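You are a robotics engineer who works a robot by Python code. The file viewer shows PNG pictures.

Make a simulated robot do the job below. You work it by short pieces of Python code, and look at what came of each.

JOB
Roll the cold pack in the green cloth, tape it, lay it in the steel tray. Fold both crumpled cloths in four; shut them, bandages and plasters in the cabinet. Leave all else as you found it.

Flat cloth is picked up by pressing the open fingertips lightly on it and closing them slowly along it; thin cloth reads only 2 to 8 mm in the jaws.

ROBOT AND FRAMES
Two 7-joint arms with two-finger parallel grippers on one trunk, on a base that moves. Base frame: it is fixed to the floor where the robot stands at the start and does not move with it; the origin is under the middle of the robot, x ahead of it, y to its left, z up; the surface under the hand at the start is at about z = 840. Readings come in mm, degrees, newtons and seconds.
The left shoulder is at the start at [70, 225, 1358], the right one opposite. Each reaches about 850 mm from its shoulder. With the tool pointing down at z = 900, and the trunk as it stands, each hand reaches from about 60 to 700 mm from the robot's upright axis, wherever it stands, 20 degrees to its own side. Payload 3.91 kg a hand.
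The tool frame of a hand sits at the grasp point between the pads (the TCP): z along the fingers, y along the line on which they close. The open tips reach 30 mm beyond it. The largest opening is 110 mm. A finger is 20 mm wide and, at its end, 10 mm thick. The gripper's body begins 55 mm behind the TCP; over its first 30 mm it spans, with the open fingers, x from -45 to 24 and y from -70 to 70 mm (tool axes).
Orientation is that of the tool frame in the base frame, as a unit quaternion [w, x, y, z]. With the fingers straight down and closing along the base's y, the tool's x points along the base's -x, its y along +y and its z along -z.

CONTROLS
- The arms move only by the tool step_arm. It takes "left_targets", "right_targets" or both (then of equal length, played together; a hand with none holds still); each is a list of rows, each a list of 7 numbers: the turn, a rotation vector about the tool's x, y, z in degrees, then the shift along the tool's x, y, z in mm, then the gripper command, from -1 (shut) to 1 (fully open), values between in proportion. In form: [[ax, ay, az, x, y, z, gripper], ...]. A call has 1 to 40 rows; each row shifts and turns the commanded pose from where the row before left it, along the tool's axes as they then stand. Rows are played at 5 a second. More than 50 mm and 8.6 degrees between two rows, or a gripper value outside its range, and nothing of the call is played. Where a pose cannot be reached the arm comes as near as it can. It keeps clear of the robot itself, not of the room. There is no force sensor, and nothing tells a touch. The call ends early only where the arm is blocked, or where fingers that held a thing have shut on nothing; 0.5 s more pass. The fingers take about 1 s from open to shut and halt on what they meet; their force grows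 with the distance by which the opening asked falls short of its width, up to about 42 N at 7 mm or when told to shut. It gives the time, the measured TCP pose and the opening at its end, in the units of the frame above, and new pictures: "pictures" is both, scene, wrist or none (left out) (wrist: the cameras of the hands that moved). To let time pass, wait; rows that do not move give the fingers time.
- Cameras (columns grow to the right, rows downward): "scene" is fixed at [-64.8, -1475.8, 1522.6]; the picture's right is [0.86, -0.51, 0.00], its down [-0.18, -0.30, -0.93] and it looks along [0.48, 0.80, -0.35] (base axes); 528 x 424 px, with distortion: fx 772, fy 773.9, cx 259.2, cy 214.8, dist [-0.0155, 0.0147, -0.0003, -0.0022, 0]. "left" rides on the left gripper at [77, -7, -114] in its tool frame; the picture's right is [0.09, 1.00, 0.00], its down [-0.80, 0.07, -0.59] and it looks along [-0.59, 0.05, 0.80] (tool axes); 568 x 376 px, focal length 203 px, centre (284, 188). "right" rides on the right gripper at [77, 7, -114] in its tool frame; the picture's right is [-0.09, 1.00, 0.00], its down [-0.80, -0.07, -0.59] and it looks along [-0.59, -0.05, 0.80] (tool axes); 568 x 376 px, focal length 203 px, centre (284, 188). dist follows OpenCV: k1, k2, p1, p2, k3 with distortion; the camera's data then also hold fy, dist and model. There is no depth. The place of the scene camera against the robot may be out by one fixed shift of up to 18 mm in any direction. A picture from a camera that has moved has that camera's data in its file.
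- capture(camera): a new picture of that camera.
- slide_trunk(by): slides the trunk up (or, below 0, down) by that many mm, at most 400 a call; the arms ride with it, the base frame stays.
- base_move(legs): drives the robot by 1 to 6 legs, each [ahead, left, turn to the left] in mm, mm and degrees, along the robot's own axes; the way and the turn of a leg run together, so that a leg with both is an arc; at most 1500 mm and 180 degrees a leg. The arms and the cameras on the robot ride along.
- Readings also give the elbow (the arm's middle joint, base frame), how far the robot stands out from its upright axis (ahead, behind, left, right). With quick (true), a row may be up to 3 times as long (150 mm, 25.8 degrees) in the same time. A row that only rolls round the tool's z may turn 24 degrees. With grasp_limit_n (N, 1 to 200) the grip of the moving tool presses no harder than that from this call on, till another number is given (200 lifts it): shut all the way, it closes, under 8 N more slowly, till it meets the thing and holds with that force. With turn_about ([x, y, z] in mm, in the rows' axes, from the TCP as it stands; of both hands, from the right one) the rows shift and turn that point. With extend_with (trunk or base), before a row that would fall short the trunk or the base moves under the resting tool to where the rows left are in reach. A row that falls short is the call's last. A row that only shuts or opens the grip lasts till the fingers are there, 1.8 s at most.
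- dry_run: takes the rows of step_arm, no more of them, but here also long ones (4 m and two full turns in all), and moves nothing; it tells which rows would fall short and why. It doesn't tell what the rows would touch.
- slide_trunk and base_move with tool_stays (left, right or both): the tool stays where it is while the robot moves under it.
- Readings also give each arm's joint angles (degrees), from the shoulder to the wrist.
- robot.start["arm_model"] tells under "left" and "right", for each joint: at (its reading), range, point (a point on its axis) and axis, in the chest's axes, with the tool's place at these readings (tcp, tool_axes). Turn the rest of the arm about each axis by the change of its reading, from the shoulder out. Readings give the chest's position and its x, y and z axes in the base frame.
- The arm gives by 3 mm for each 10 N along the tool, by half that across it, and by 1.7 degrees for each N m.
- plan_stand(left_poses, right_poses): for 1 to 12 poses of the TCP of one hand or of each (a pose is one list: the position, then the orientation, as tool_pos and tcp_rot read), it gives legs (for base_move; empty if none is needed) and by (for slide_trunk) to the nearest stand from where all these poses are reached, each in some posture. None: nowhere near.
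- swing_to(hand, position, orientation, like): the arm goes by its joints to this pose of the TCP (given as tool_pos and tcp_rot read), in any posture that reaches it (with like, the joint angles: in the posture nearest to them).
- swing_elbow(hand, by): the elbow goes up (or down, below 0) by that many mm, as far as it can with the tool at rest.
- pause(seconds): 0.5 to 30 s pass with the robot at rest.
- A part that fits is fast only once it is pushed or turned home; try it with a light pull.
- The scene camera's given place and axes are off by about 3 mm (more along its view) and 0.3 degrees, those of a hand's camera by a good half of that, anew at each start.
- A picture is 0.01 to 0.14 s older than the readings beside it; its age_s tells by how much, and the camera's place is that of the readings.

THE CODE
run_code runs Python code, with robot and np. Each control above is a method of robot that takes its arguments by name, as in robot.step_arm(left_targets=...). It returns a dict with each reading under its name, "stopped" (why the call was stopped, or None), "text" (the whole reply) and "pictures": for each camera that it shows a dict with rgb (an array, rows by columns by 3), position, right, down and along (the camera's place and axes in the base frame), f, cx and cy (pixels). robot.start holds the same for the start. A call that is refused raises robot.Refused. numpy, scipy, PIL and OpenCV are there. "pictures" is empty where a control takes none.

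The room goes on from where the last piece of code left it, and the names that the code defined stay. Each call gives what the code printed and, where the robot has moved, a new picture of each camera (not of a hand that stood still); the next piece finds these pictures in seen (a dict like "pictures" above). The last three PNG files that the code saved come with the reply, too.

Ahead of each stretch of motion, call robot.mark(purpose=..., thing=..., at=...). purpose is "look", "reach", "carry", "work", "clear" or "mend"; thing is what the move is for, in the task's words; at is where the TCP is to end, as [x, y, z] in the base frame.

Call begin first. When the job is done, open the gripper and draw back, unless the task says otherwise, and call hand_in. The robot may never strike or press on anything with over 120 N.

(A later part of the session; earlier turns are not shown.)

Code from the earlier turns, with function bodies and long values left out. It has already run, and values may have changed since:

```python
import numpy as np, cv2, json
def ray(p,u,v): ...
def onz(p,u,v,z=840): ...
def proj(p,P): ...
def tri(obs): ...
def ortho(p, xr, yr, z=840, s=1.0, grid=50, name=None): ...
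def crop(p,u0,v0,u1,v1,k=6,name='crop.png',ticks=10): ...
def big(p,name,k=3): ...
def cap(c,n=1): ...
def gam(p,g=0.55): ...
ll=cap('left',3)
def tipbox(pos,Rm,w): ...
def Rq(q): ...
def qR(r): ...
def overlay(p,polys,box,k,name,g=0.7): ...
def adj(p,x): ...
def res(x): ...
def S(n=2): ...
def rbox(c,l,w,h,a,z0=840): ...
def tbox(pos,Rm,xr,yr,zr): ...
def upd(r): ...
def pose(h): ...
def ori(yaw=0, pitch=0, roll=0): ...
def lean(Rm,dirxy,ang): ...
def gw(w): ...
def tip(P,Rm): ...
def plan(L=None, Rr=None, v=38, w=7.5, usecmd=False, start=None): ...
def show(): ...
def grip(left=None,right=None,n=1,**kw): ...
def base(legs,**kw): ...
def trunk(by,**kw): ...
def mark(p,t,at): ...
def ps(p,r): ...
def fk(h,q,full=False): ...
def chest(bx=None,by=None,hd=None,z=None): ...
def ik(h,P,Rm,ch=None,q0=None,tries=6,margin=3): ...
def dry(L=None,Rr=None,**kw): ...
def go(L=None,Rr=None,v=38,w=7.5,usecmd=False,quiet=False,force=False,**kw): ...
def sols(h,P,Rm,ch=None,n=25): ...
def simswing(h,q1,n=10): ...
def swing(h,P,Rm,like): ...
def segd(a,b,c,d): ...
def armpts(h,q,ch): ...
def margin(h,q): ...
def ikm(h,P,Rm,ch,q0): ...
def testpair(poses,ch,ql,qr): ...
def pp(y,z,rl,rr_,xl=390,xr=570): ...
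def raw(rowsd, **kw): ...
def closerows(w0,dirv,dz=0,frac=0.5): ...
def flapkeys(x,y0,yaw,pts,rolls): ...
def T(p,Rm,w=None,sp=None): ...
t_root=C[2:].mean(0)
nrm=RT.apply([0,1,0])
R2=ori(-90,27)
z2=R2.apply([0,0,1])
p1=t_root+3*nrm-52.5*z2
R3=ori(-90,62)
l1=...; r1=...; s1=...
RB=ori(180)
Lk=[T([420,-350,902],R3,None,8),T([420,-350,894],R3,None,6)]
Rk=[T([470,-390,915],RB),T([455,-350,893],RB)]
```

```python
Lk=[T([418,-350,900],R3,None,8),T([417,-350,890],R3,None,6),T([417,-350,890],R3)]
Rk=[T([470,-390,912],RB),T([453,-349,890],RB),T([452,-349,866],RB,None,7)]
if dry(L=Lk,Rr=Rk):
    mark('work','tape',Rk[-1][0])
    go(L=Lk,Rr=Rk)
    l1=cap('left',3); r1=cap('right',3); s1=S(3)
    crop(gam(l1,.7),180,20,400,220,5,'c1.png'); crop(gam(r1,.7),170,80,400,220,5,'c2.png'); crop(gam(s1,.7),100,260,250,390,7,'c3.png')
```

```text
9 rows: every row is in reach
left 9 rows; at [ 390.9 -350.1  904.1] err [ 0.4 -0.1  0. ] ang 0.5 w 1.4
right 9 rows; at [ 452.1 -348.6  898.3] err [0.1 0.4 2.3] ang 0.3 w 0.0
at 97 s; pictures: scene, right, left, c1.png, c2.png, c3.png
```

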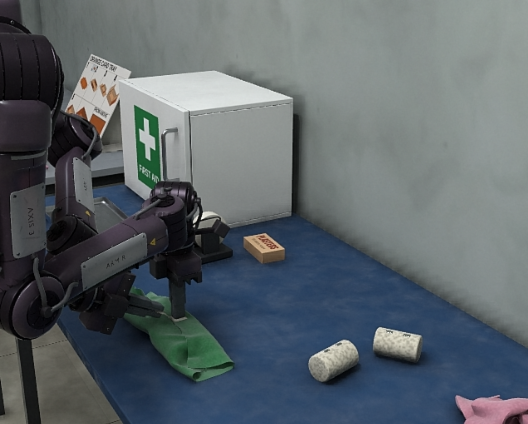

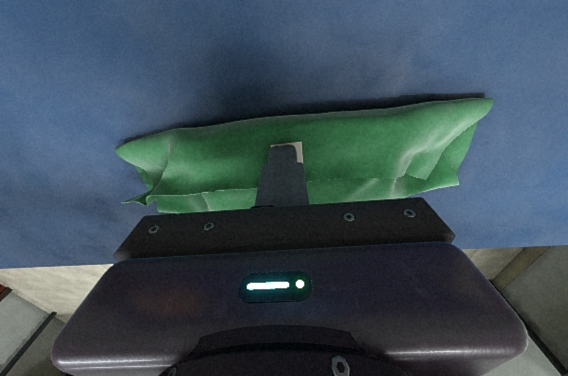

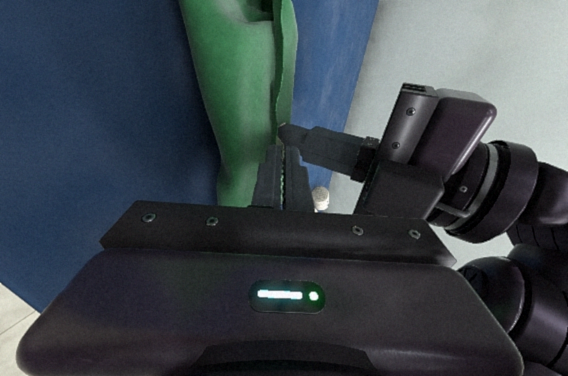

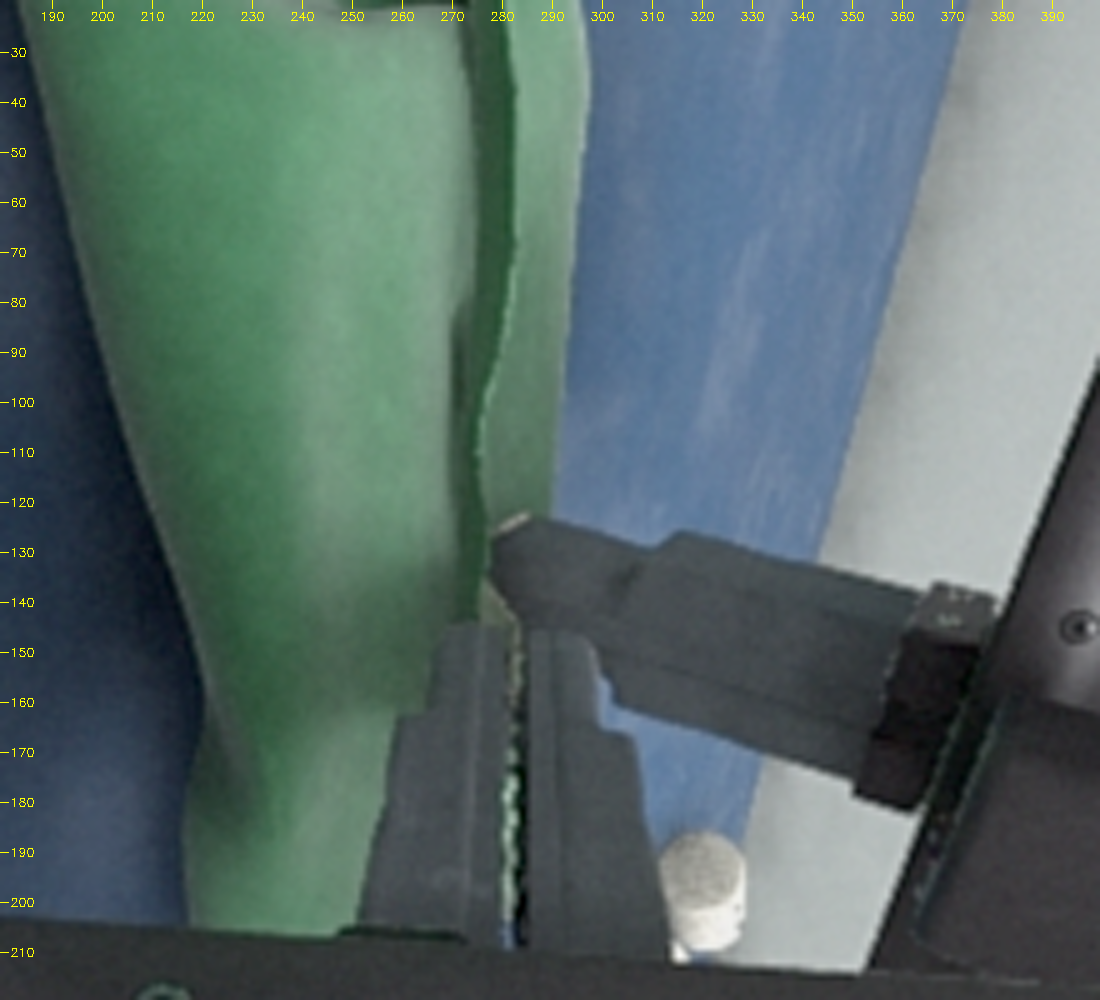

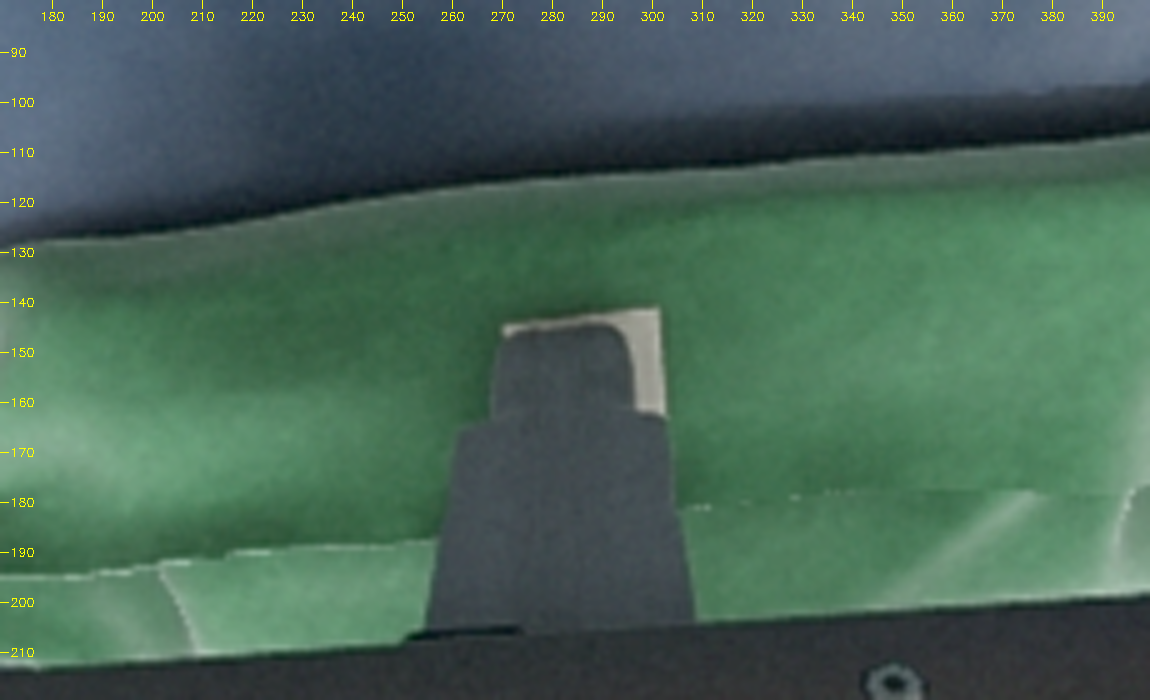

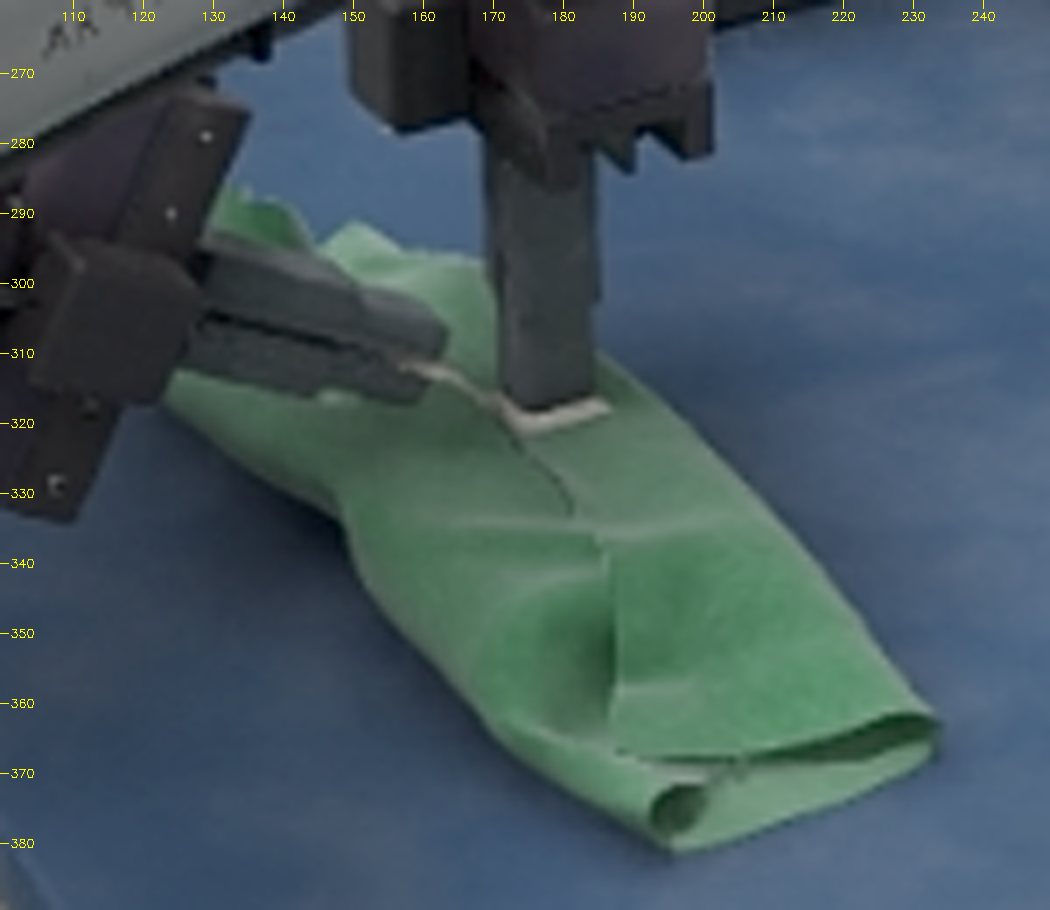

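```python
mark('clear','tape',[370,-290,950])
grip(left=12)
z3=R3.apply([0,0,1]); p=np.array([417,-350,890.])
go(L=[T(p-28*z3,R3,14,12),T([385,-300,935],ori(-90,50),60,30),T([400,-200,965],ori(-90,25),100)])
l1=cap('left',2); r1=cap('right',2); s1=S(3)
crop(gam(s1,.7),100,260,250,390,7,'c3.png')
```

```text
grip 12.2 0.0 None
left 9 rows; at [ 387.7 -199.5  992.3] err [0.4 0.5 0.1] ang 0.3 w 100.4
at 101 s; pictures: scene, left, c3.png
```

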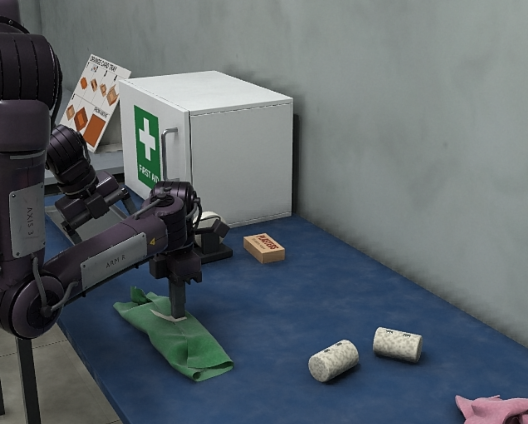

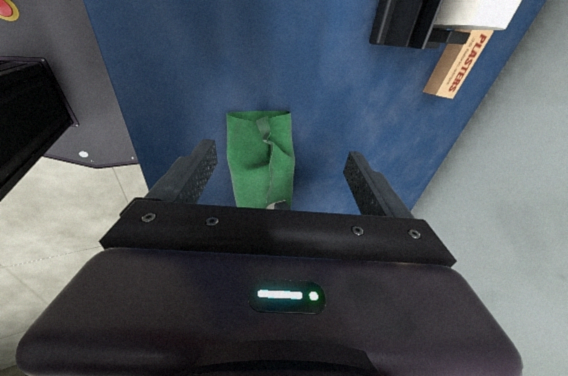

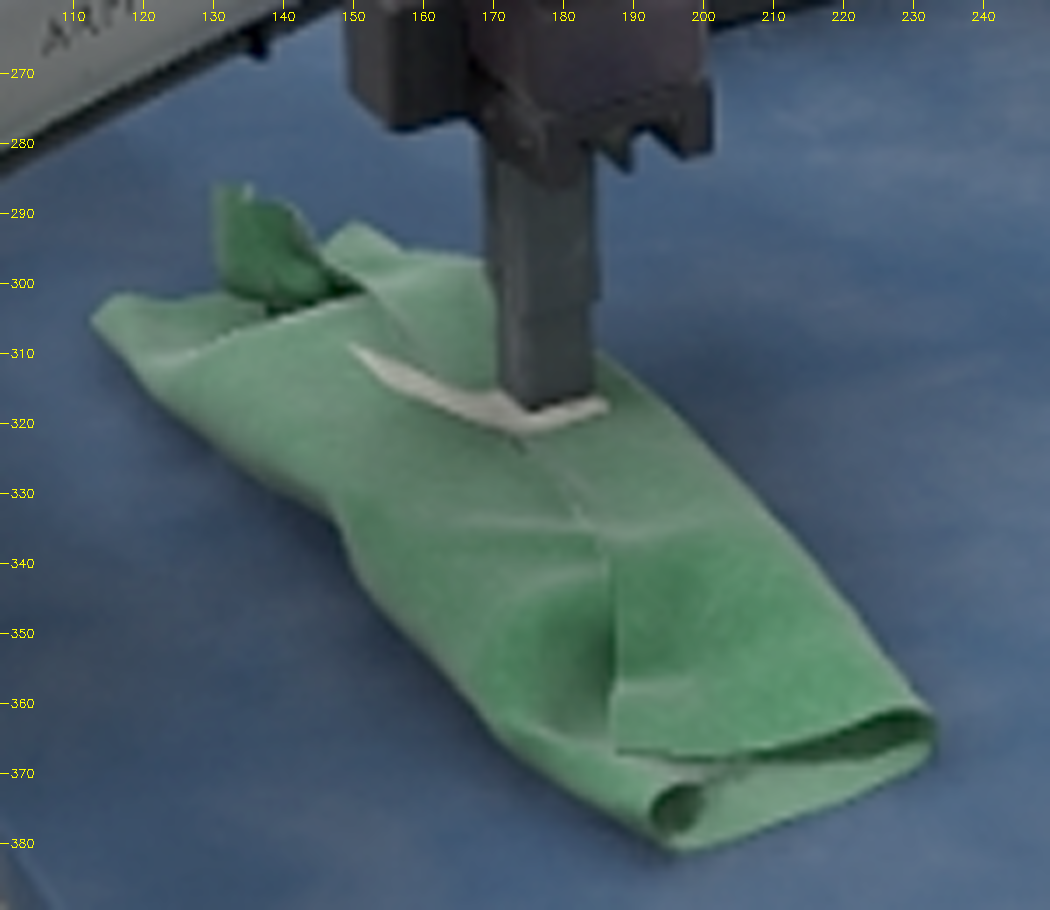

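```python
Rk=[T([451,-350,877],RB,None,8),T([432,-351,879],RB,None,12),T([430,-351,865.5],RB,None,6),T([430,-351,865.5],RB),T([430,-351,865.5],RB),T([428,-351,876],RB,None,8),T([410,-351,878],RB,None,12),T([408,-351,864],RB,None,6),T([408,-351,864],RB),T([408,-351,864],RB)]
if dry(Rr=Rk,usecmd=True):
    mark('work','tape',Rk[-1][0])
    go(Rr=Rk,usecmd=True)
    s1=S(3); crop(gam(s1,.7),100,260,250,390,7,'c3.png')
```

```text
16 rows: every row is in reach
right 16 rows; at [ 408.5 -349.4  897.7] err [0.5 1.6 3.7] ang 0.3 w 0.0
at 104 s; pictures: scene, right, c3.png
```

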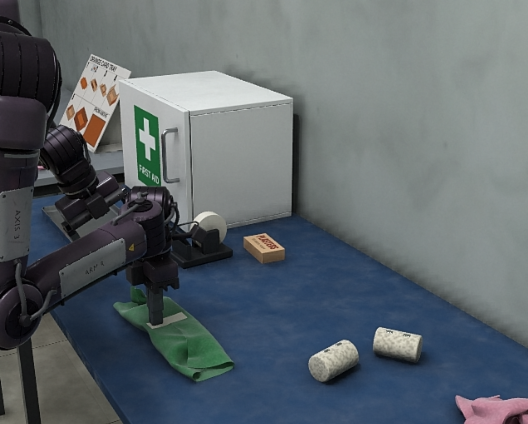

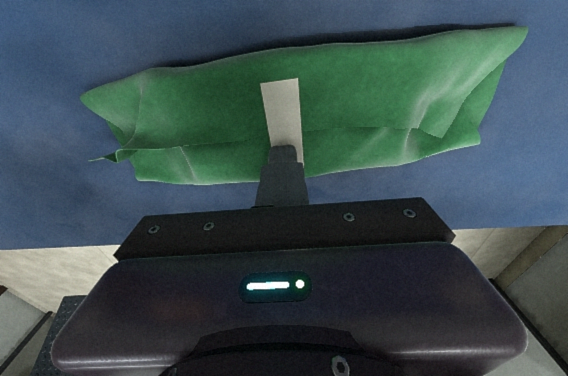

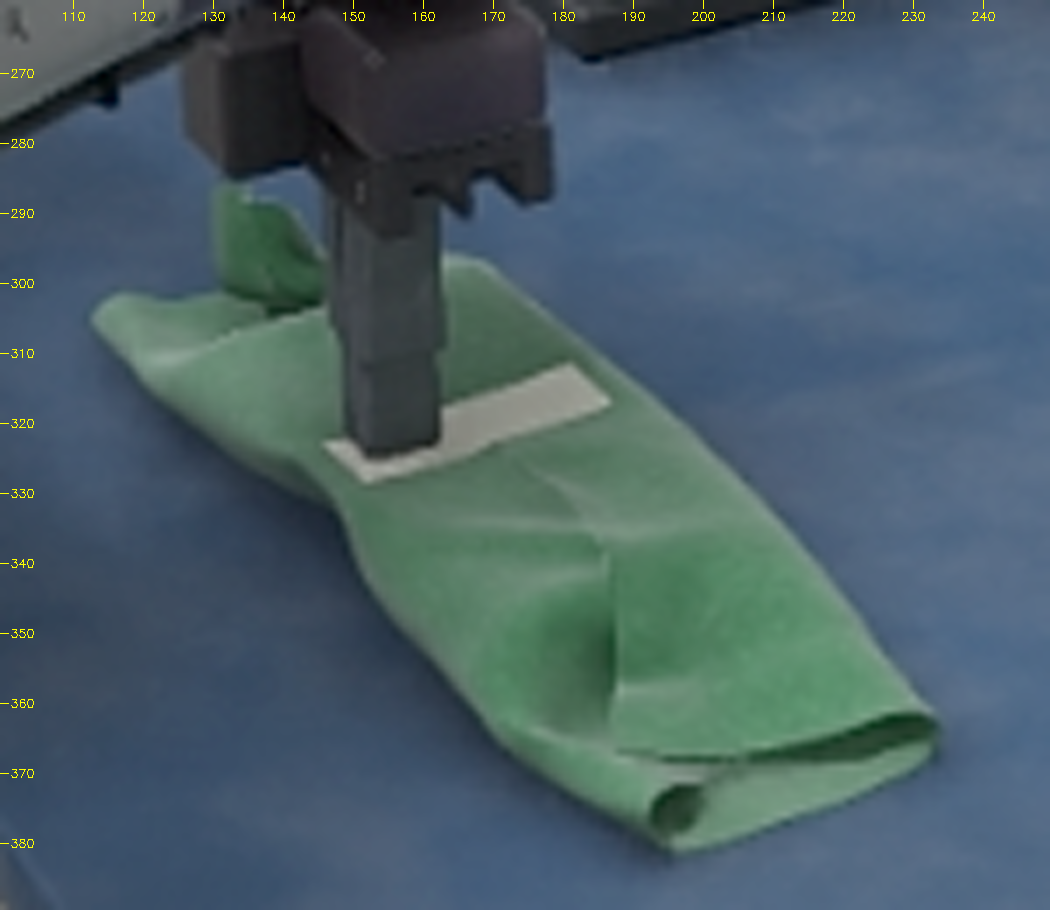

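```python
mark('clear','tape',[460,-470,965])
go(Rr=[T([408,-351,895],RB,None,15),T([470,-470,935],RB,40)]); show()
r1=cap('right',3); s1=S(3); crop(gam(s1,.7),100,260,250,390,7,'c3.png')
ortho(r1,(360,540),(-540,-160),z=868,s=4,grid=20,name='o2.png')
tg=[500,-640,1100]
e,q1=ikm('right',tg,ori(180),chest(),[105,45,-120,105,-65,10,-40]); print(e,q1); simswing('right',q1)
```

```text
right 7 rows; at [ 469.9 -470.4  961.4] err [-0.1 -0.4 -3.6] ang 0.4 w 40.2
left [ 387.9 -200.3  992.3] z [0.42, 0.0, -0.91] y [0.91, 0.0, 0.42] w 100.4 q [-15.0, 37.0, -33.0, 139.0, -36.0, -87.0, -6.0] el [109.0, 82.0, 1115.0]
right [ 469.9 -470.4  961.4] z [-0.01, 0.0, -1.0] y [0.0, -1.0, -0.0] w 40.2 q [-10.0, -9.0, -1.0, 117.0, -28.0, -110.0, -154.0] el [127.0, -489.0, 1063.0]
base [86.1, -309.7, 0.1] chest [89.8, -311.8, 1358.3] t 106.2
0.0010721186632115267 [ 126.    66.5 -132.4  114.6  -76.4    8.9  -45.9]
0.0 [ 467. -468.  933.] z [-0.0, 0.0, -1.0] wrist [ 468. -469. 1153.] el [ 126. -486. 1064.]
0.1 [ 577. -399. 1023.] z [0.42, 0.04, -0.91] wrist [ 486. -407. 1223.] el [ 196. -521. 1061.]
0.2 [ 624. -318. 1108.] z [0.67, 0.17, -0.72] wrist [ 477. -357. 1268.] el [ 263. -556. 1079.]
0.3 [ 624. -250. 1156.] z [0.74, 0.34, -0.57] wrist [ 461. -325. 1283.] el [ 322. -591. 1115.]
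0.4 [ 607. -215. 1157.] z [0.71, 0.46, -0.54] wrist [ 452. -316. 1276.] el [ 366. -627. 1164.]
0.5 [ 595. -228. 1125.] z [0.63, 0.48, -0.61] wrist [ 457. -333. 1261.] el [ 392. -661. 1223.]
0.6 [ 596. -288. 1086.] z [0.55, 0.39, -0.74] wrist [ 475. -373. 1249.] el [ 399. -695. 1284.]
0.7 [ 598. -382. 1060.] z [0.46, 0.23, -0.86] wrist [ 496. -432. 1249.] el [ 386. -727. 1340.]
0.8 [ 587. -488. 1054.] z [0.34, 0.06, -0.94] wrist [ 512. -502. 1260.] el [ 357. -756. 1386.]
0.9 [ 553. -580. 1060.] z [0.18, -0.03, -0.98] wrist [ 513. -574. 1277.] el [ 317. -781. 1416.]
1.0 [ 500. -640. 1070.] z [0.0, 0.0, -1.0] wrist [ 500. -640. 1290.] el [ 272. -803. 1427.]
at 106 s; pictures: scene, right, c3.png, o2.png
```

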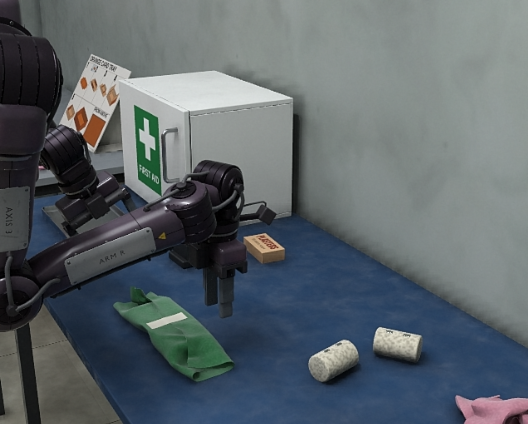

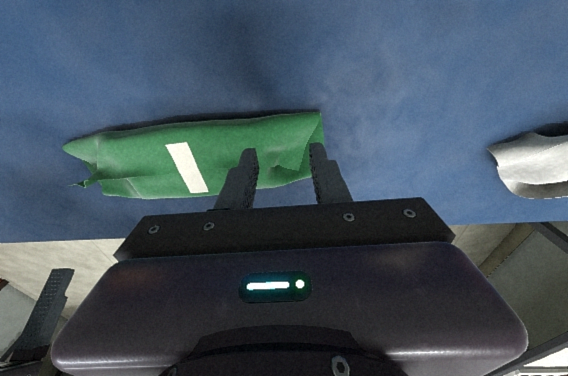

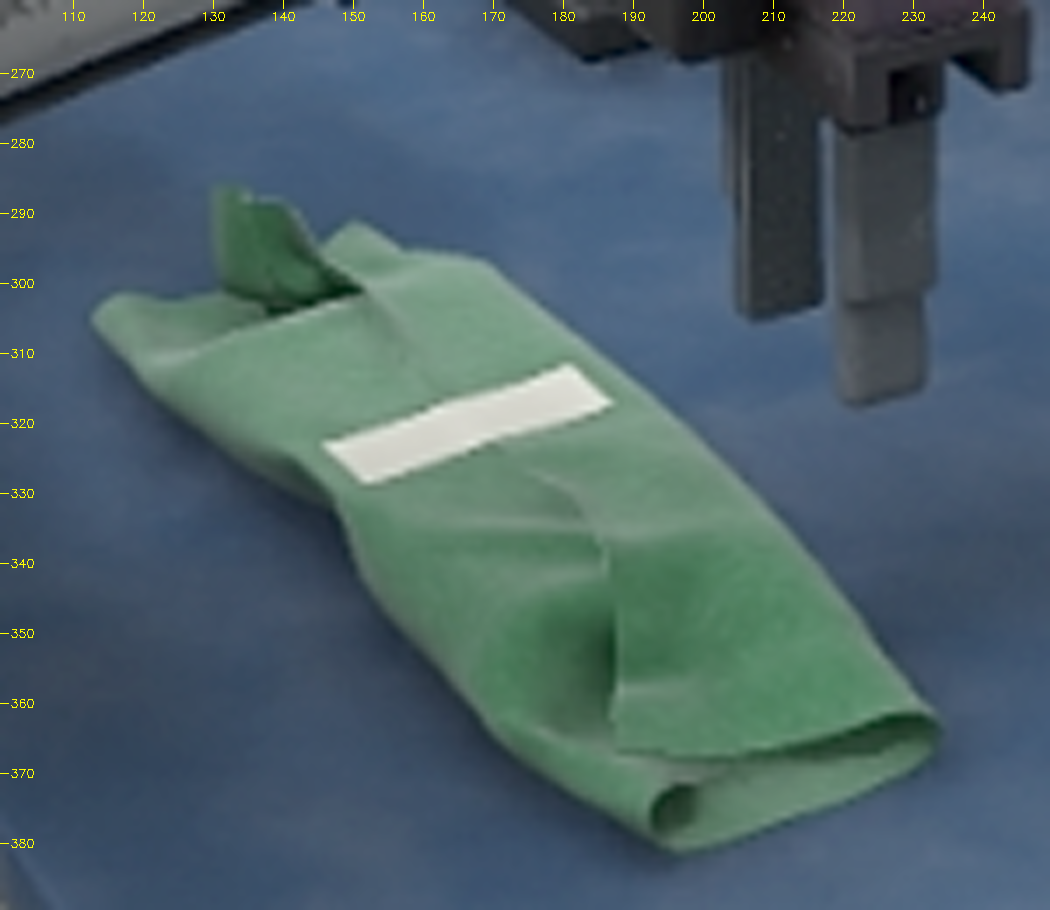

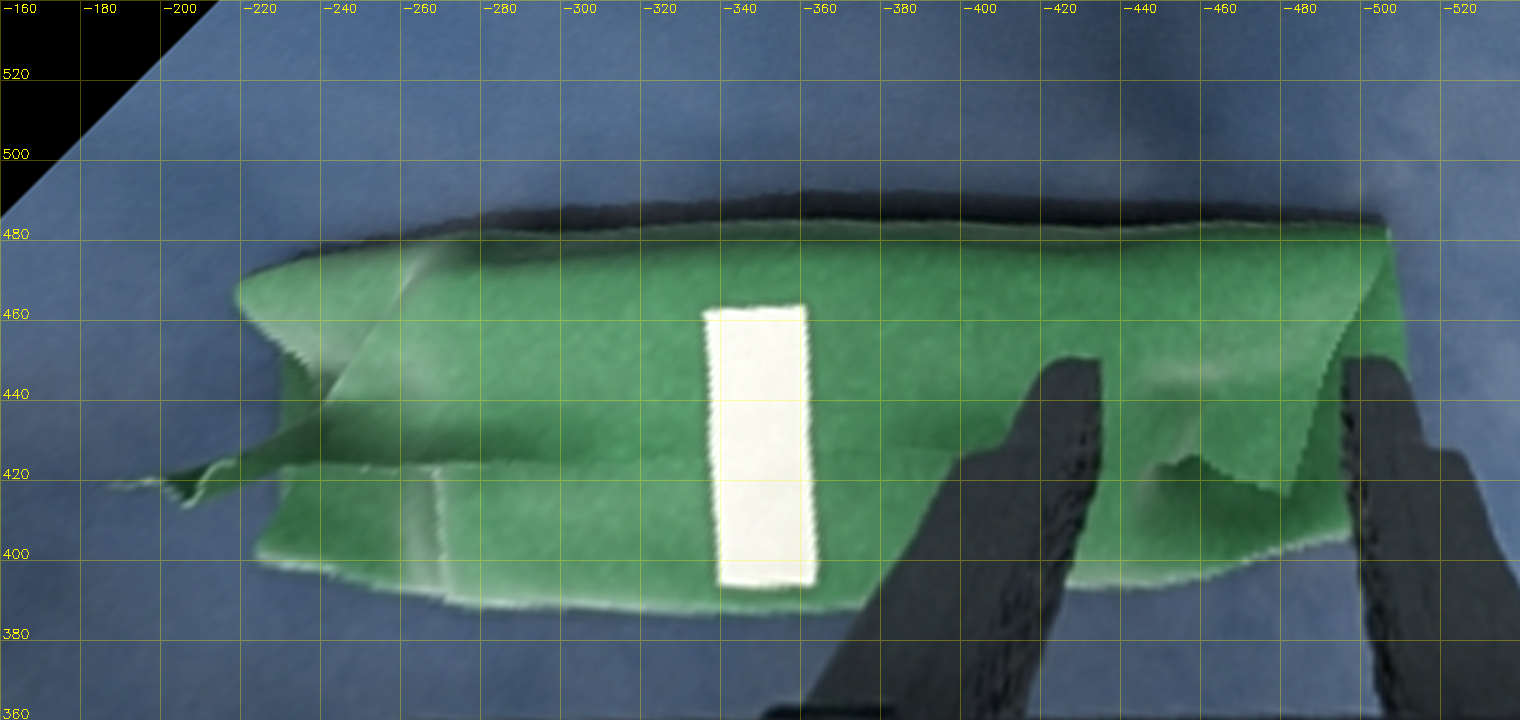

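```python
mark('reach','crumpled cloths',tg)
swing('right',tg,ori(180),q1)
g0=ori(-90)
Lk=[T([428,-330,925],g0,108),T([431,-351,885],g0,108),T([431,-351,845],g0,108,14)]
dry(L=Lk)
r1=cap('right',3); r_cl=r1
ortho(r1,(250,950),(-1200,-450),z=850,s=1.6,grid=50,name='o2.png')
```

```text
None
left [ 388.3 -201.6  992.4] z [0.42, 0.0, -0.91] y [0.91, 0.0, 0.42] w 100.4 q [-15.0, 37.0, -34.0, 139.0, -35.0, -87.0, -6.0] el [111.0, 85.0, 1117.0]
right [ 500.3 -639.4 1099.6] z [-0.0, -0.0, -1.0] y [-0.0, -1.0, 0.0] w 40.2 q [122.0, 68.0, -127.0, 116.0, -79.0, 8.0, -45.0] el [273.0, -809.0, 1417.0]
base [86.1, -309.7, 0.1] chest [90.7, -313.7, 1358.6] t 112.1
9 rows: every row is in reach
at 112 s; pictures: scene, right, o2.png
```

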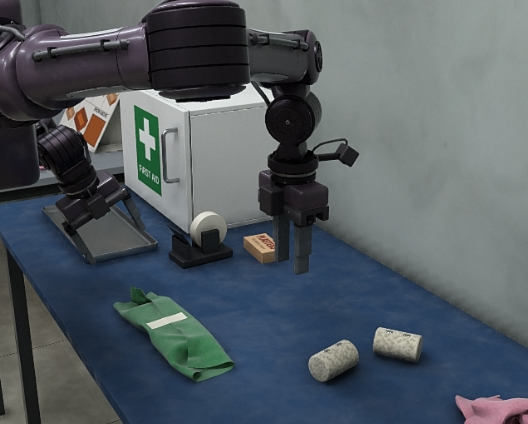

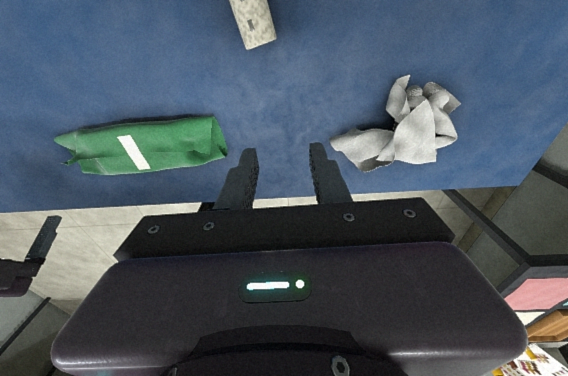

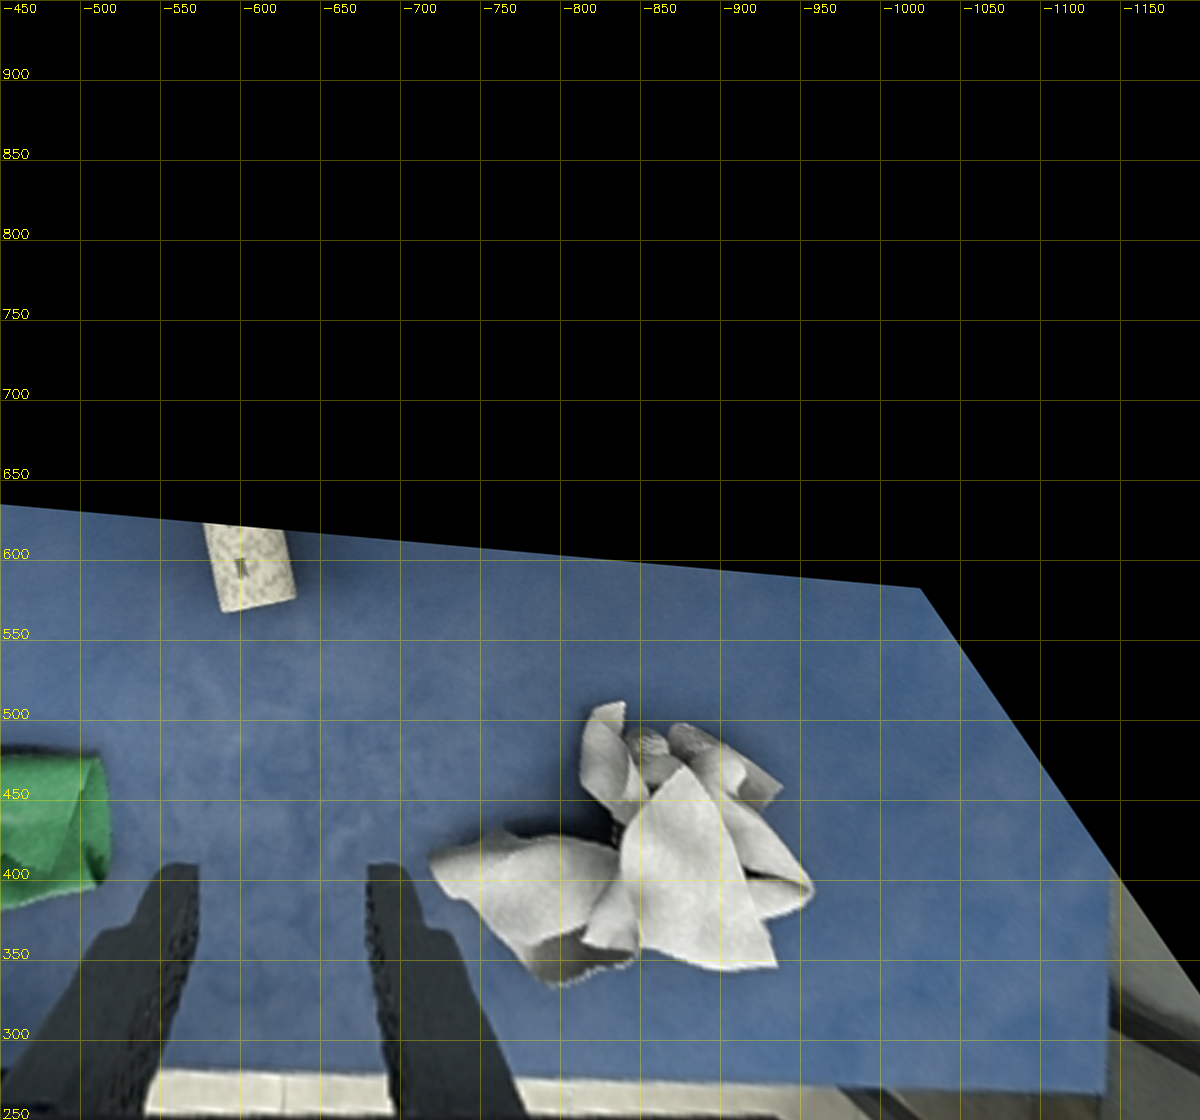

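```python
mark('reach','rolled cold pack',Lk[-1][0])
go(L=Lk); grip(left=0,grasp_limit_n=13); show()
s1=S(4); crop(gam(s1,.8),30,185,200,275,8,'c3.png')
ortho(ll,(350,700),(-60,480),z=858,s=2.5,grid=20,name='o1.png');ortho(s1,(350,700),(-60,480),z=858,s=2.5,grid=20,name='o2.png')
```

```text
left 9 rows; at [ 430.4 -349.7  875.8] err [-0.6  1.3  0.8] ang 0.2 w 105.3
grip 72.1 40.2 None
left [ 430.4 -349.7  875.4] z [0.0, 0.0, -1.0] y [1.0, -0.0, -0.0] w 72.1 q [-1.0, -1.0, -38.0, 94.0, -25.0, -94.0, -27.0] el [167.0, -107.0, 1060.0]
right [ 500.3 -639.7 1099.6] z [-0.0, -0.0, -1.0] y [-0.0, -1.0, 0.0] w 40.2 q [122.0, 68.0, -127.0, 116.0, -79.0, 7.0, -45.0] el [273.0, -809.0, 1418.0]
base [86.1, -309.7, 0.1] chest [91.4, -315.0, 1359.4] t 117.9
at 118 s; pictures: scene, left, c3.png, o1.png, o2.png
```

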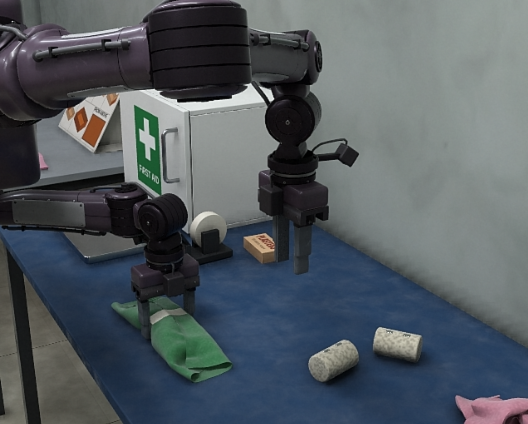

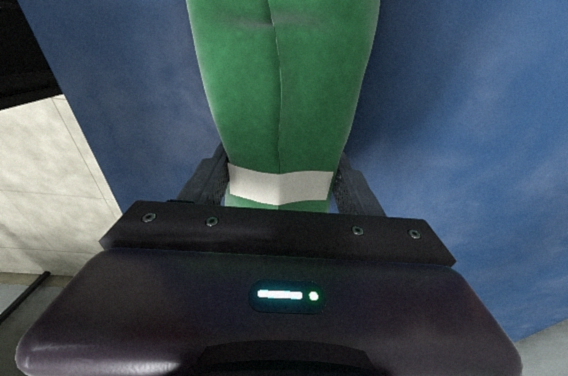

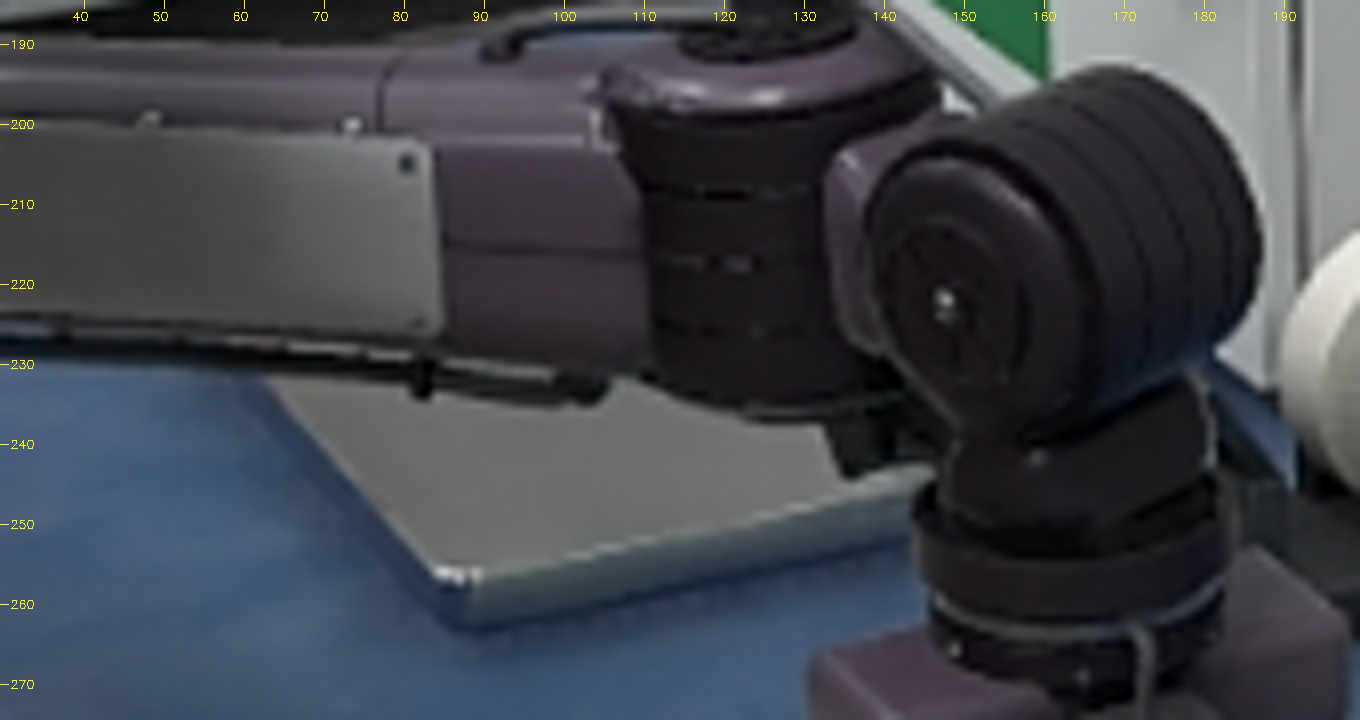

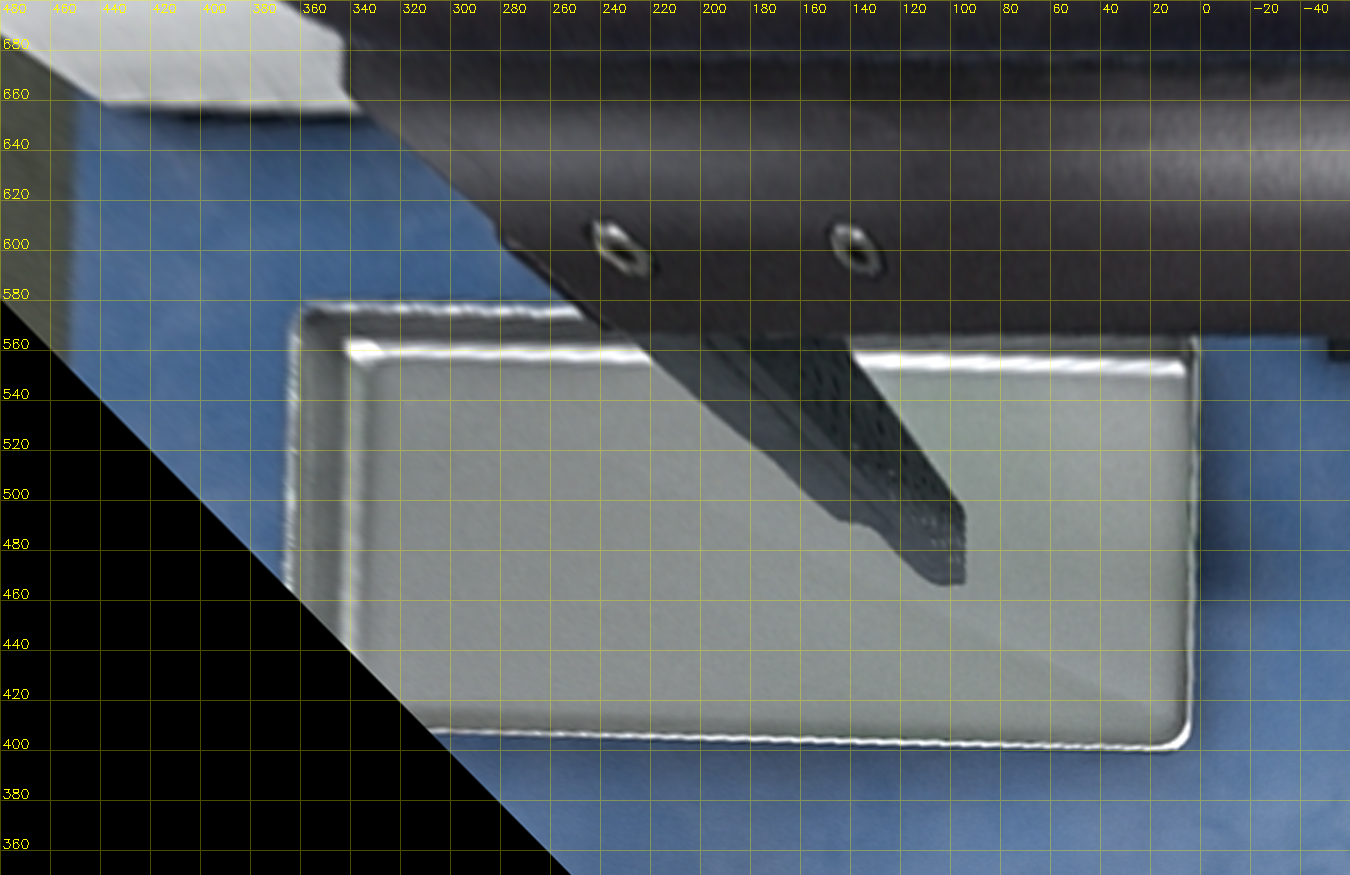

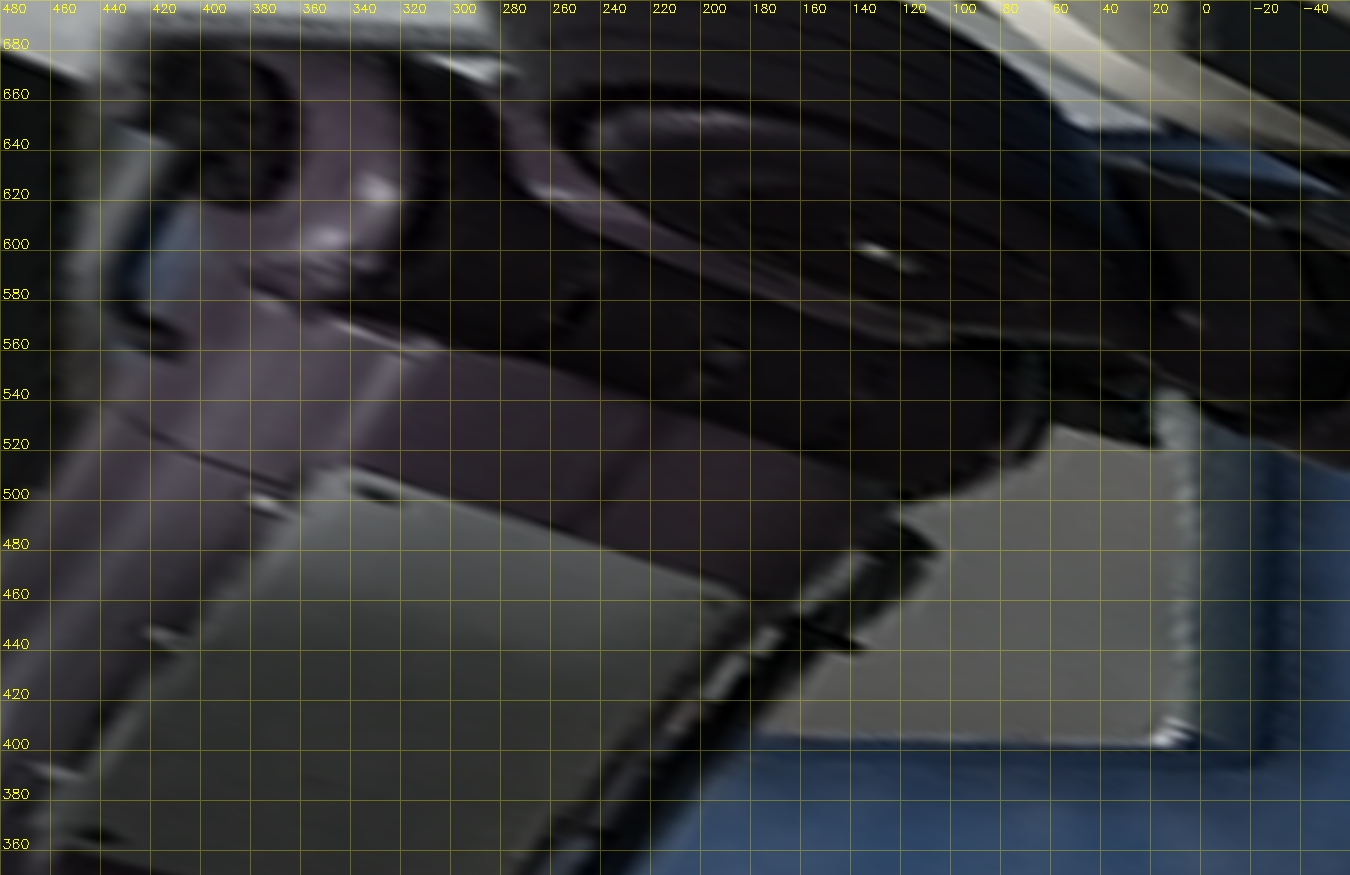

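```python
g1=ori(-91.2)
Lk=[T([431,-335,890],g0,None,20),T([445,-200,905],g0),T([487,160,900],g1),T([490,184,875],g1,None,20),T([490,184,847.5],g1,None,10)]
if dry(L=Lk):
    mark('carry','rolled cold pack',Lk[-1][0])
    go(L=Lk); show()
```

```text
22 rows: every row is in reach
left 22 rows; at [489.8 184.9 879.2] err [-0.2  0.9  1.7] ang 0.1 w 72.1
left [489.8 184.9 879.2] z [0.0, 0.0, -1.0] y [1.0, -0.02, 0.0] w 72.1 q [8.0, 6.0, 45.0, 83.0, -25.0, -94.0, -111.0] el [214.0, -42.0, 1067.0]
right [ 499.9 -639.5 1099.7] z [-0.0, -0.0, -1.0] y [-0.0, -1.0, 0.0] w 40.2 q [122.0, 68.0, -127.0, 116.0, -79.0, 7.0, -45.0] el [272.0, -809.0, 1417.0]
base [86.1, -309.7, 0.1] chest [91.0, -313.7, 1358.7] t 122.8
at 123 s; pictures: scene, left
```

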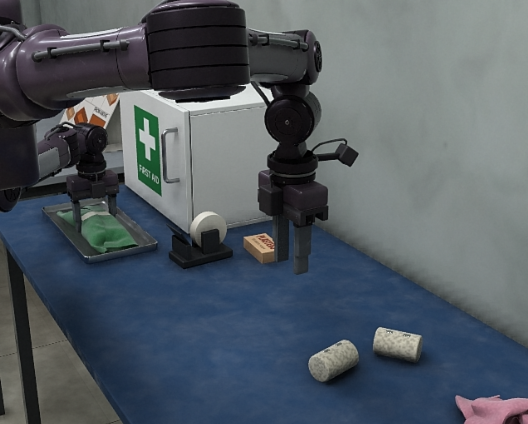

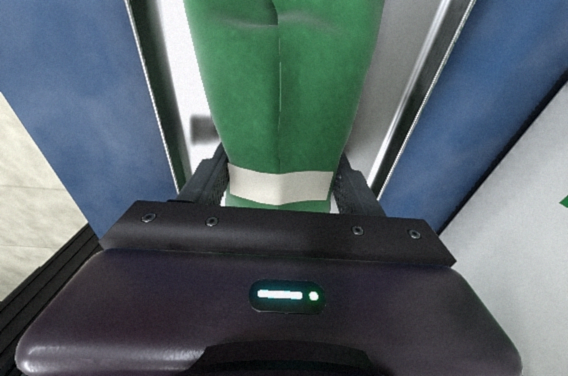

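```python
mark('clear','rolled cold pack',[485,130,965])
grip(left=104)
go(L=[T([490,184,885],g1,None,18),T([485,140,935],g1)],usecmd=True); show()
l1=cap('left',3); s1=S(4); crop(gam(s1,.8),30,185,200,275,8,'c3.png')
ortho(l1,(380,600),(-20,380),z=868,s=3.5,grid=20,name='o1.png')
```

```text
grip 103.9 40.2 None
left 6 rows; at [484.5 140.9 964.1] err [-0.5  0.9 -0.9] ang 0.2 w 103.9
left [484.5 140.9 964.1] z [0.0, 0.0, -1.0] y [1.0, -0.02, -0.0] w 103.9 q [10.0, -2.0, 45.0, 102.0, -26.0, -109.0, -111.0] el [221.0, -84.0, 1065.0]
right [ 500.4 -638.9 1100.1] z [-0.0, -0.0, -1.0] y [-0.0, -1.0, 0.0] w 40.2 q [122.0, 68.0, -127.0, 116.0, -79.0, 8.0, -45.0] el [272.0, -809.0, 1417.0]
base [86.1, -309.7, 0.1] chest [91.7, -312.9, 1358.6] t 125.3
at 125 s; pictures: scene, left, c3.png, o1.png
```

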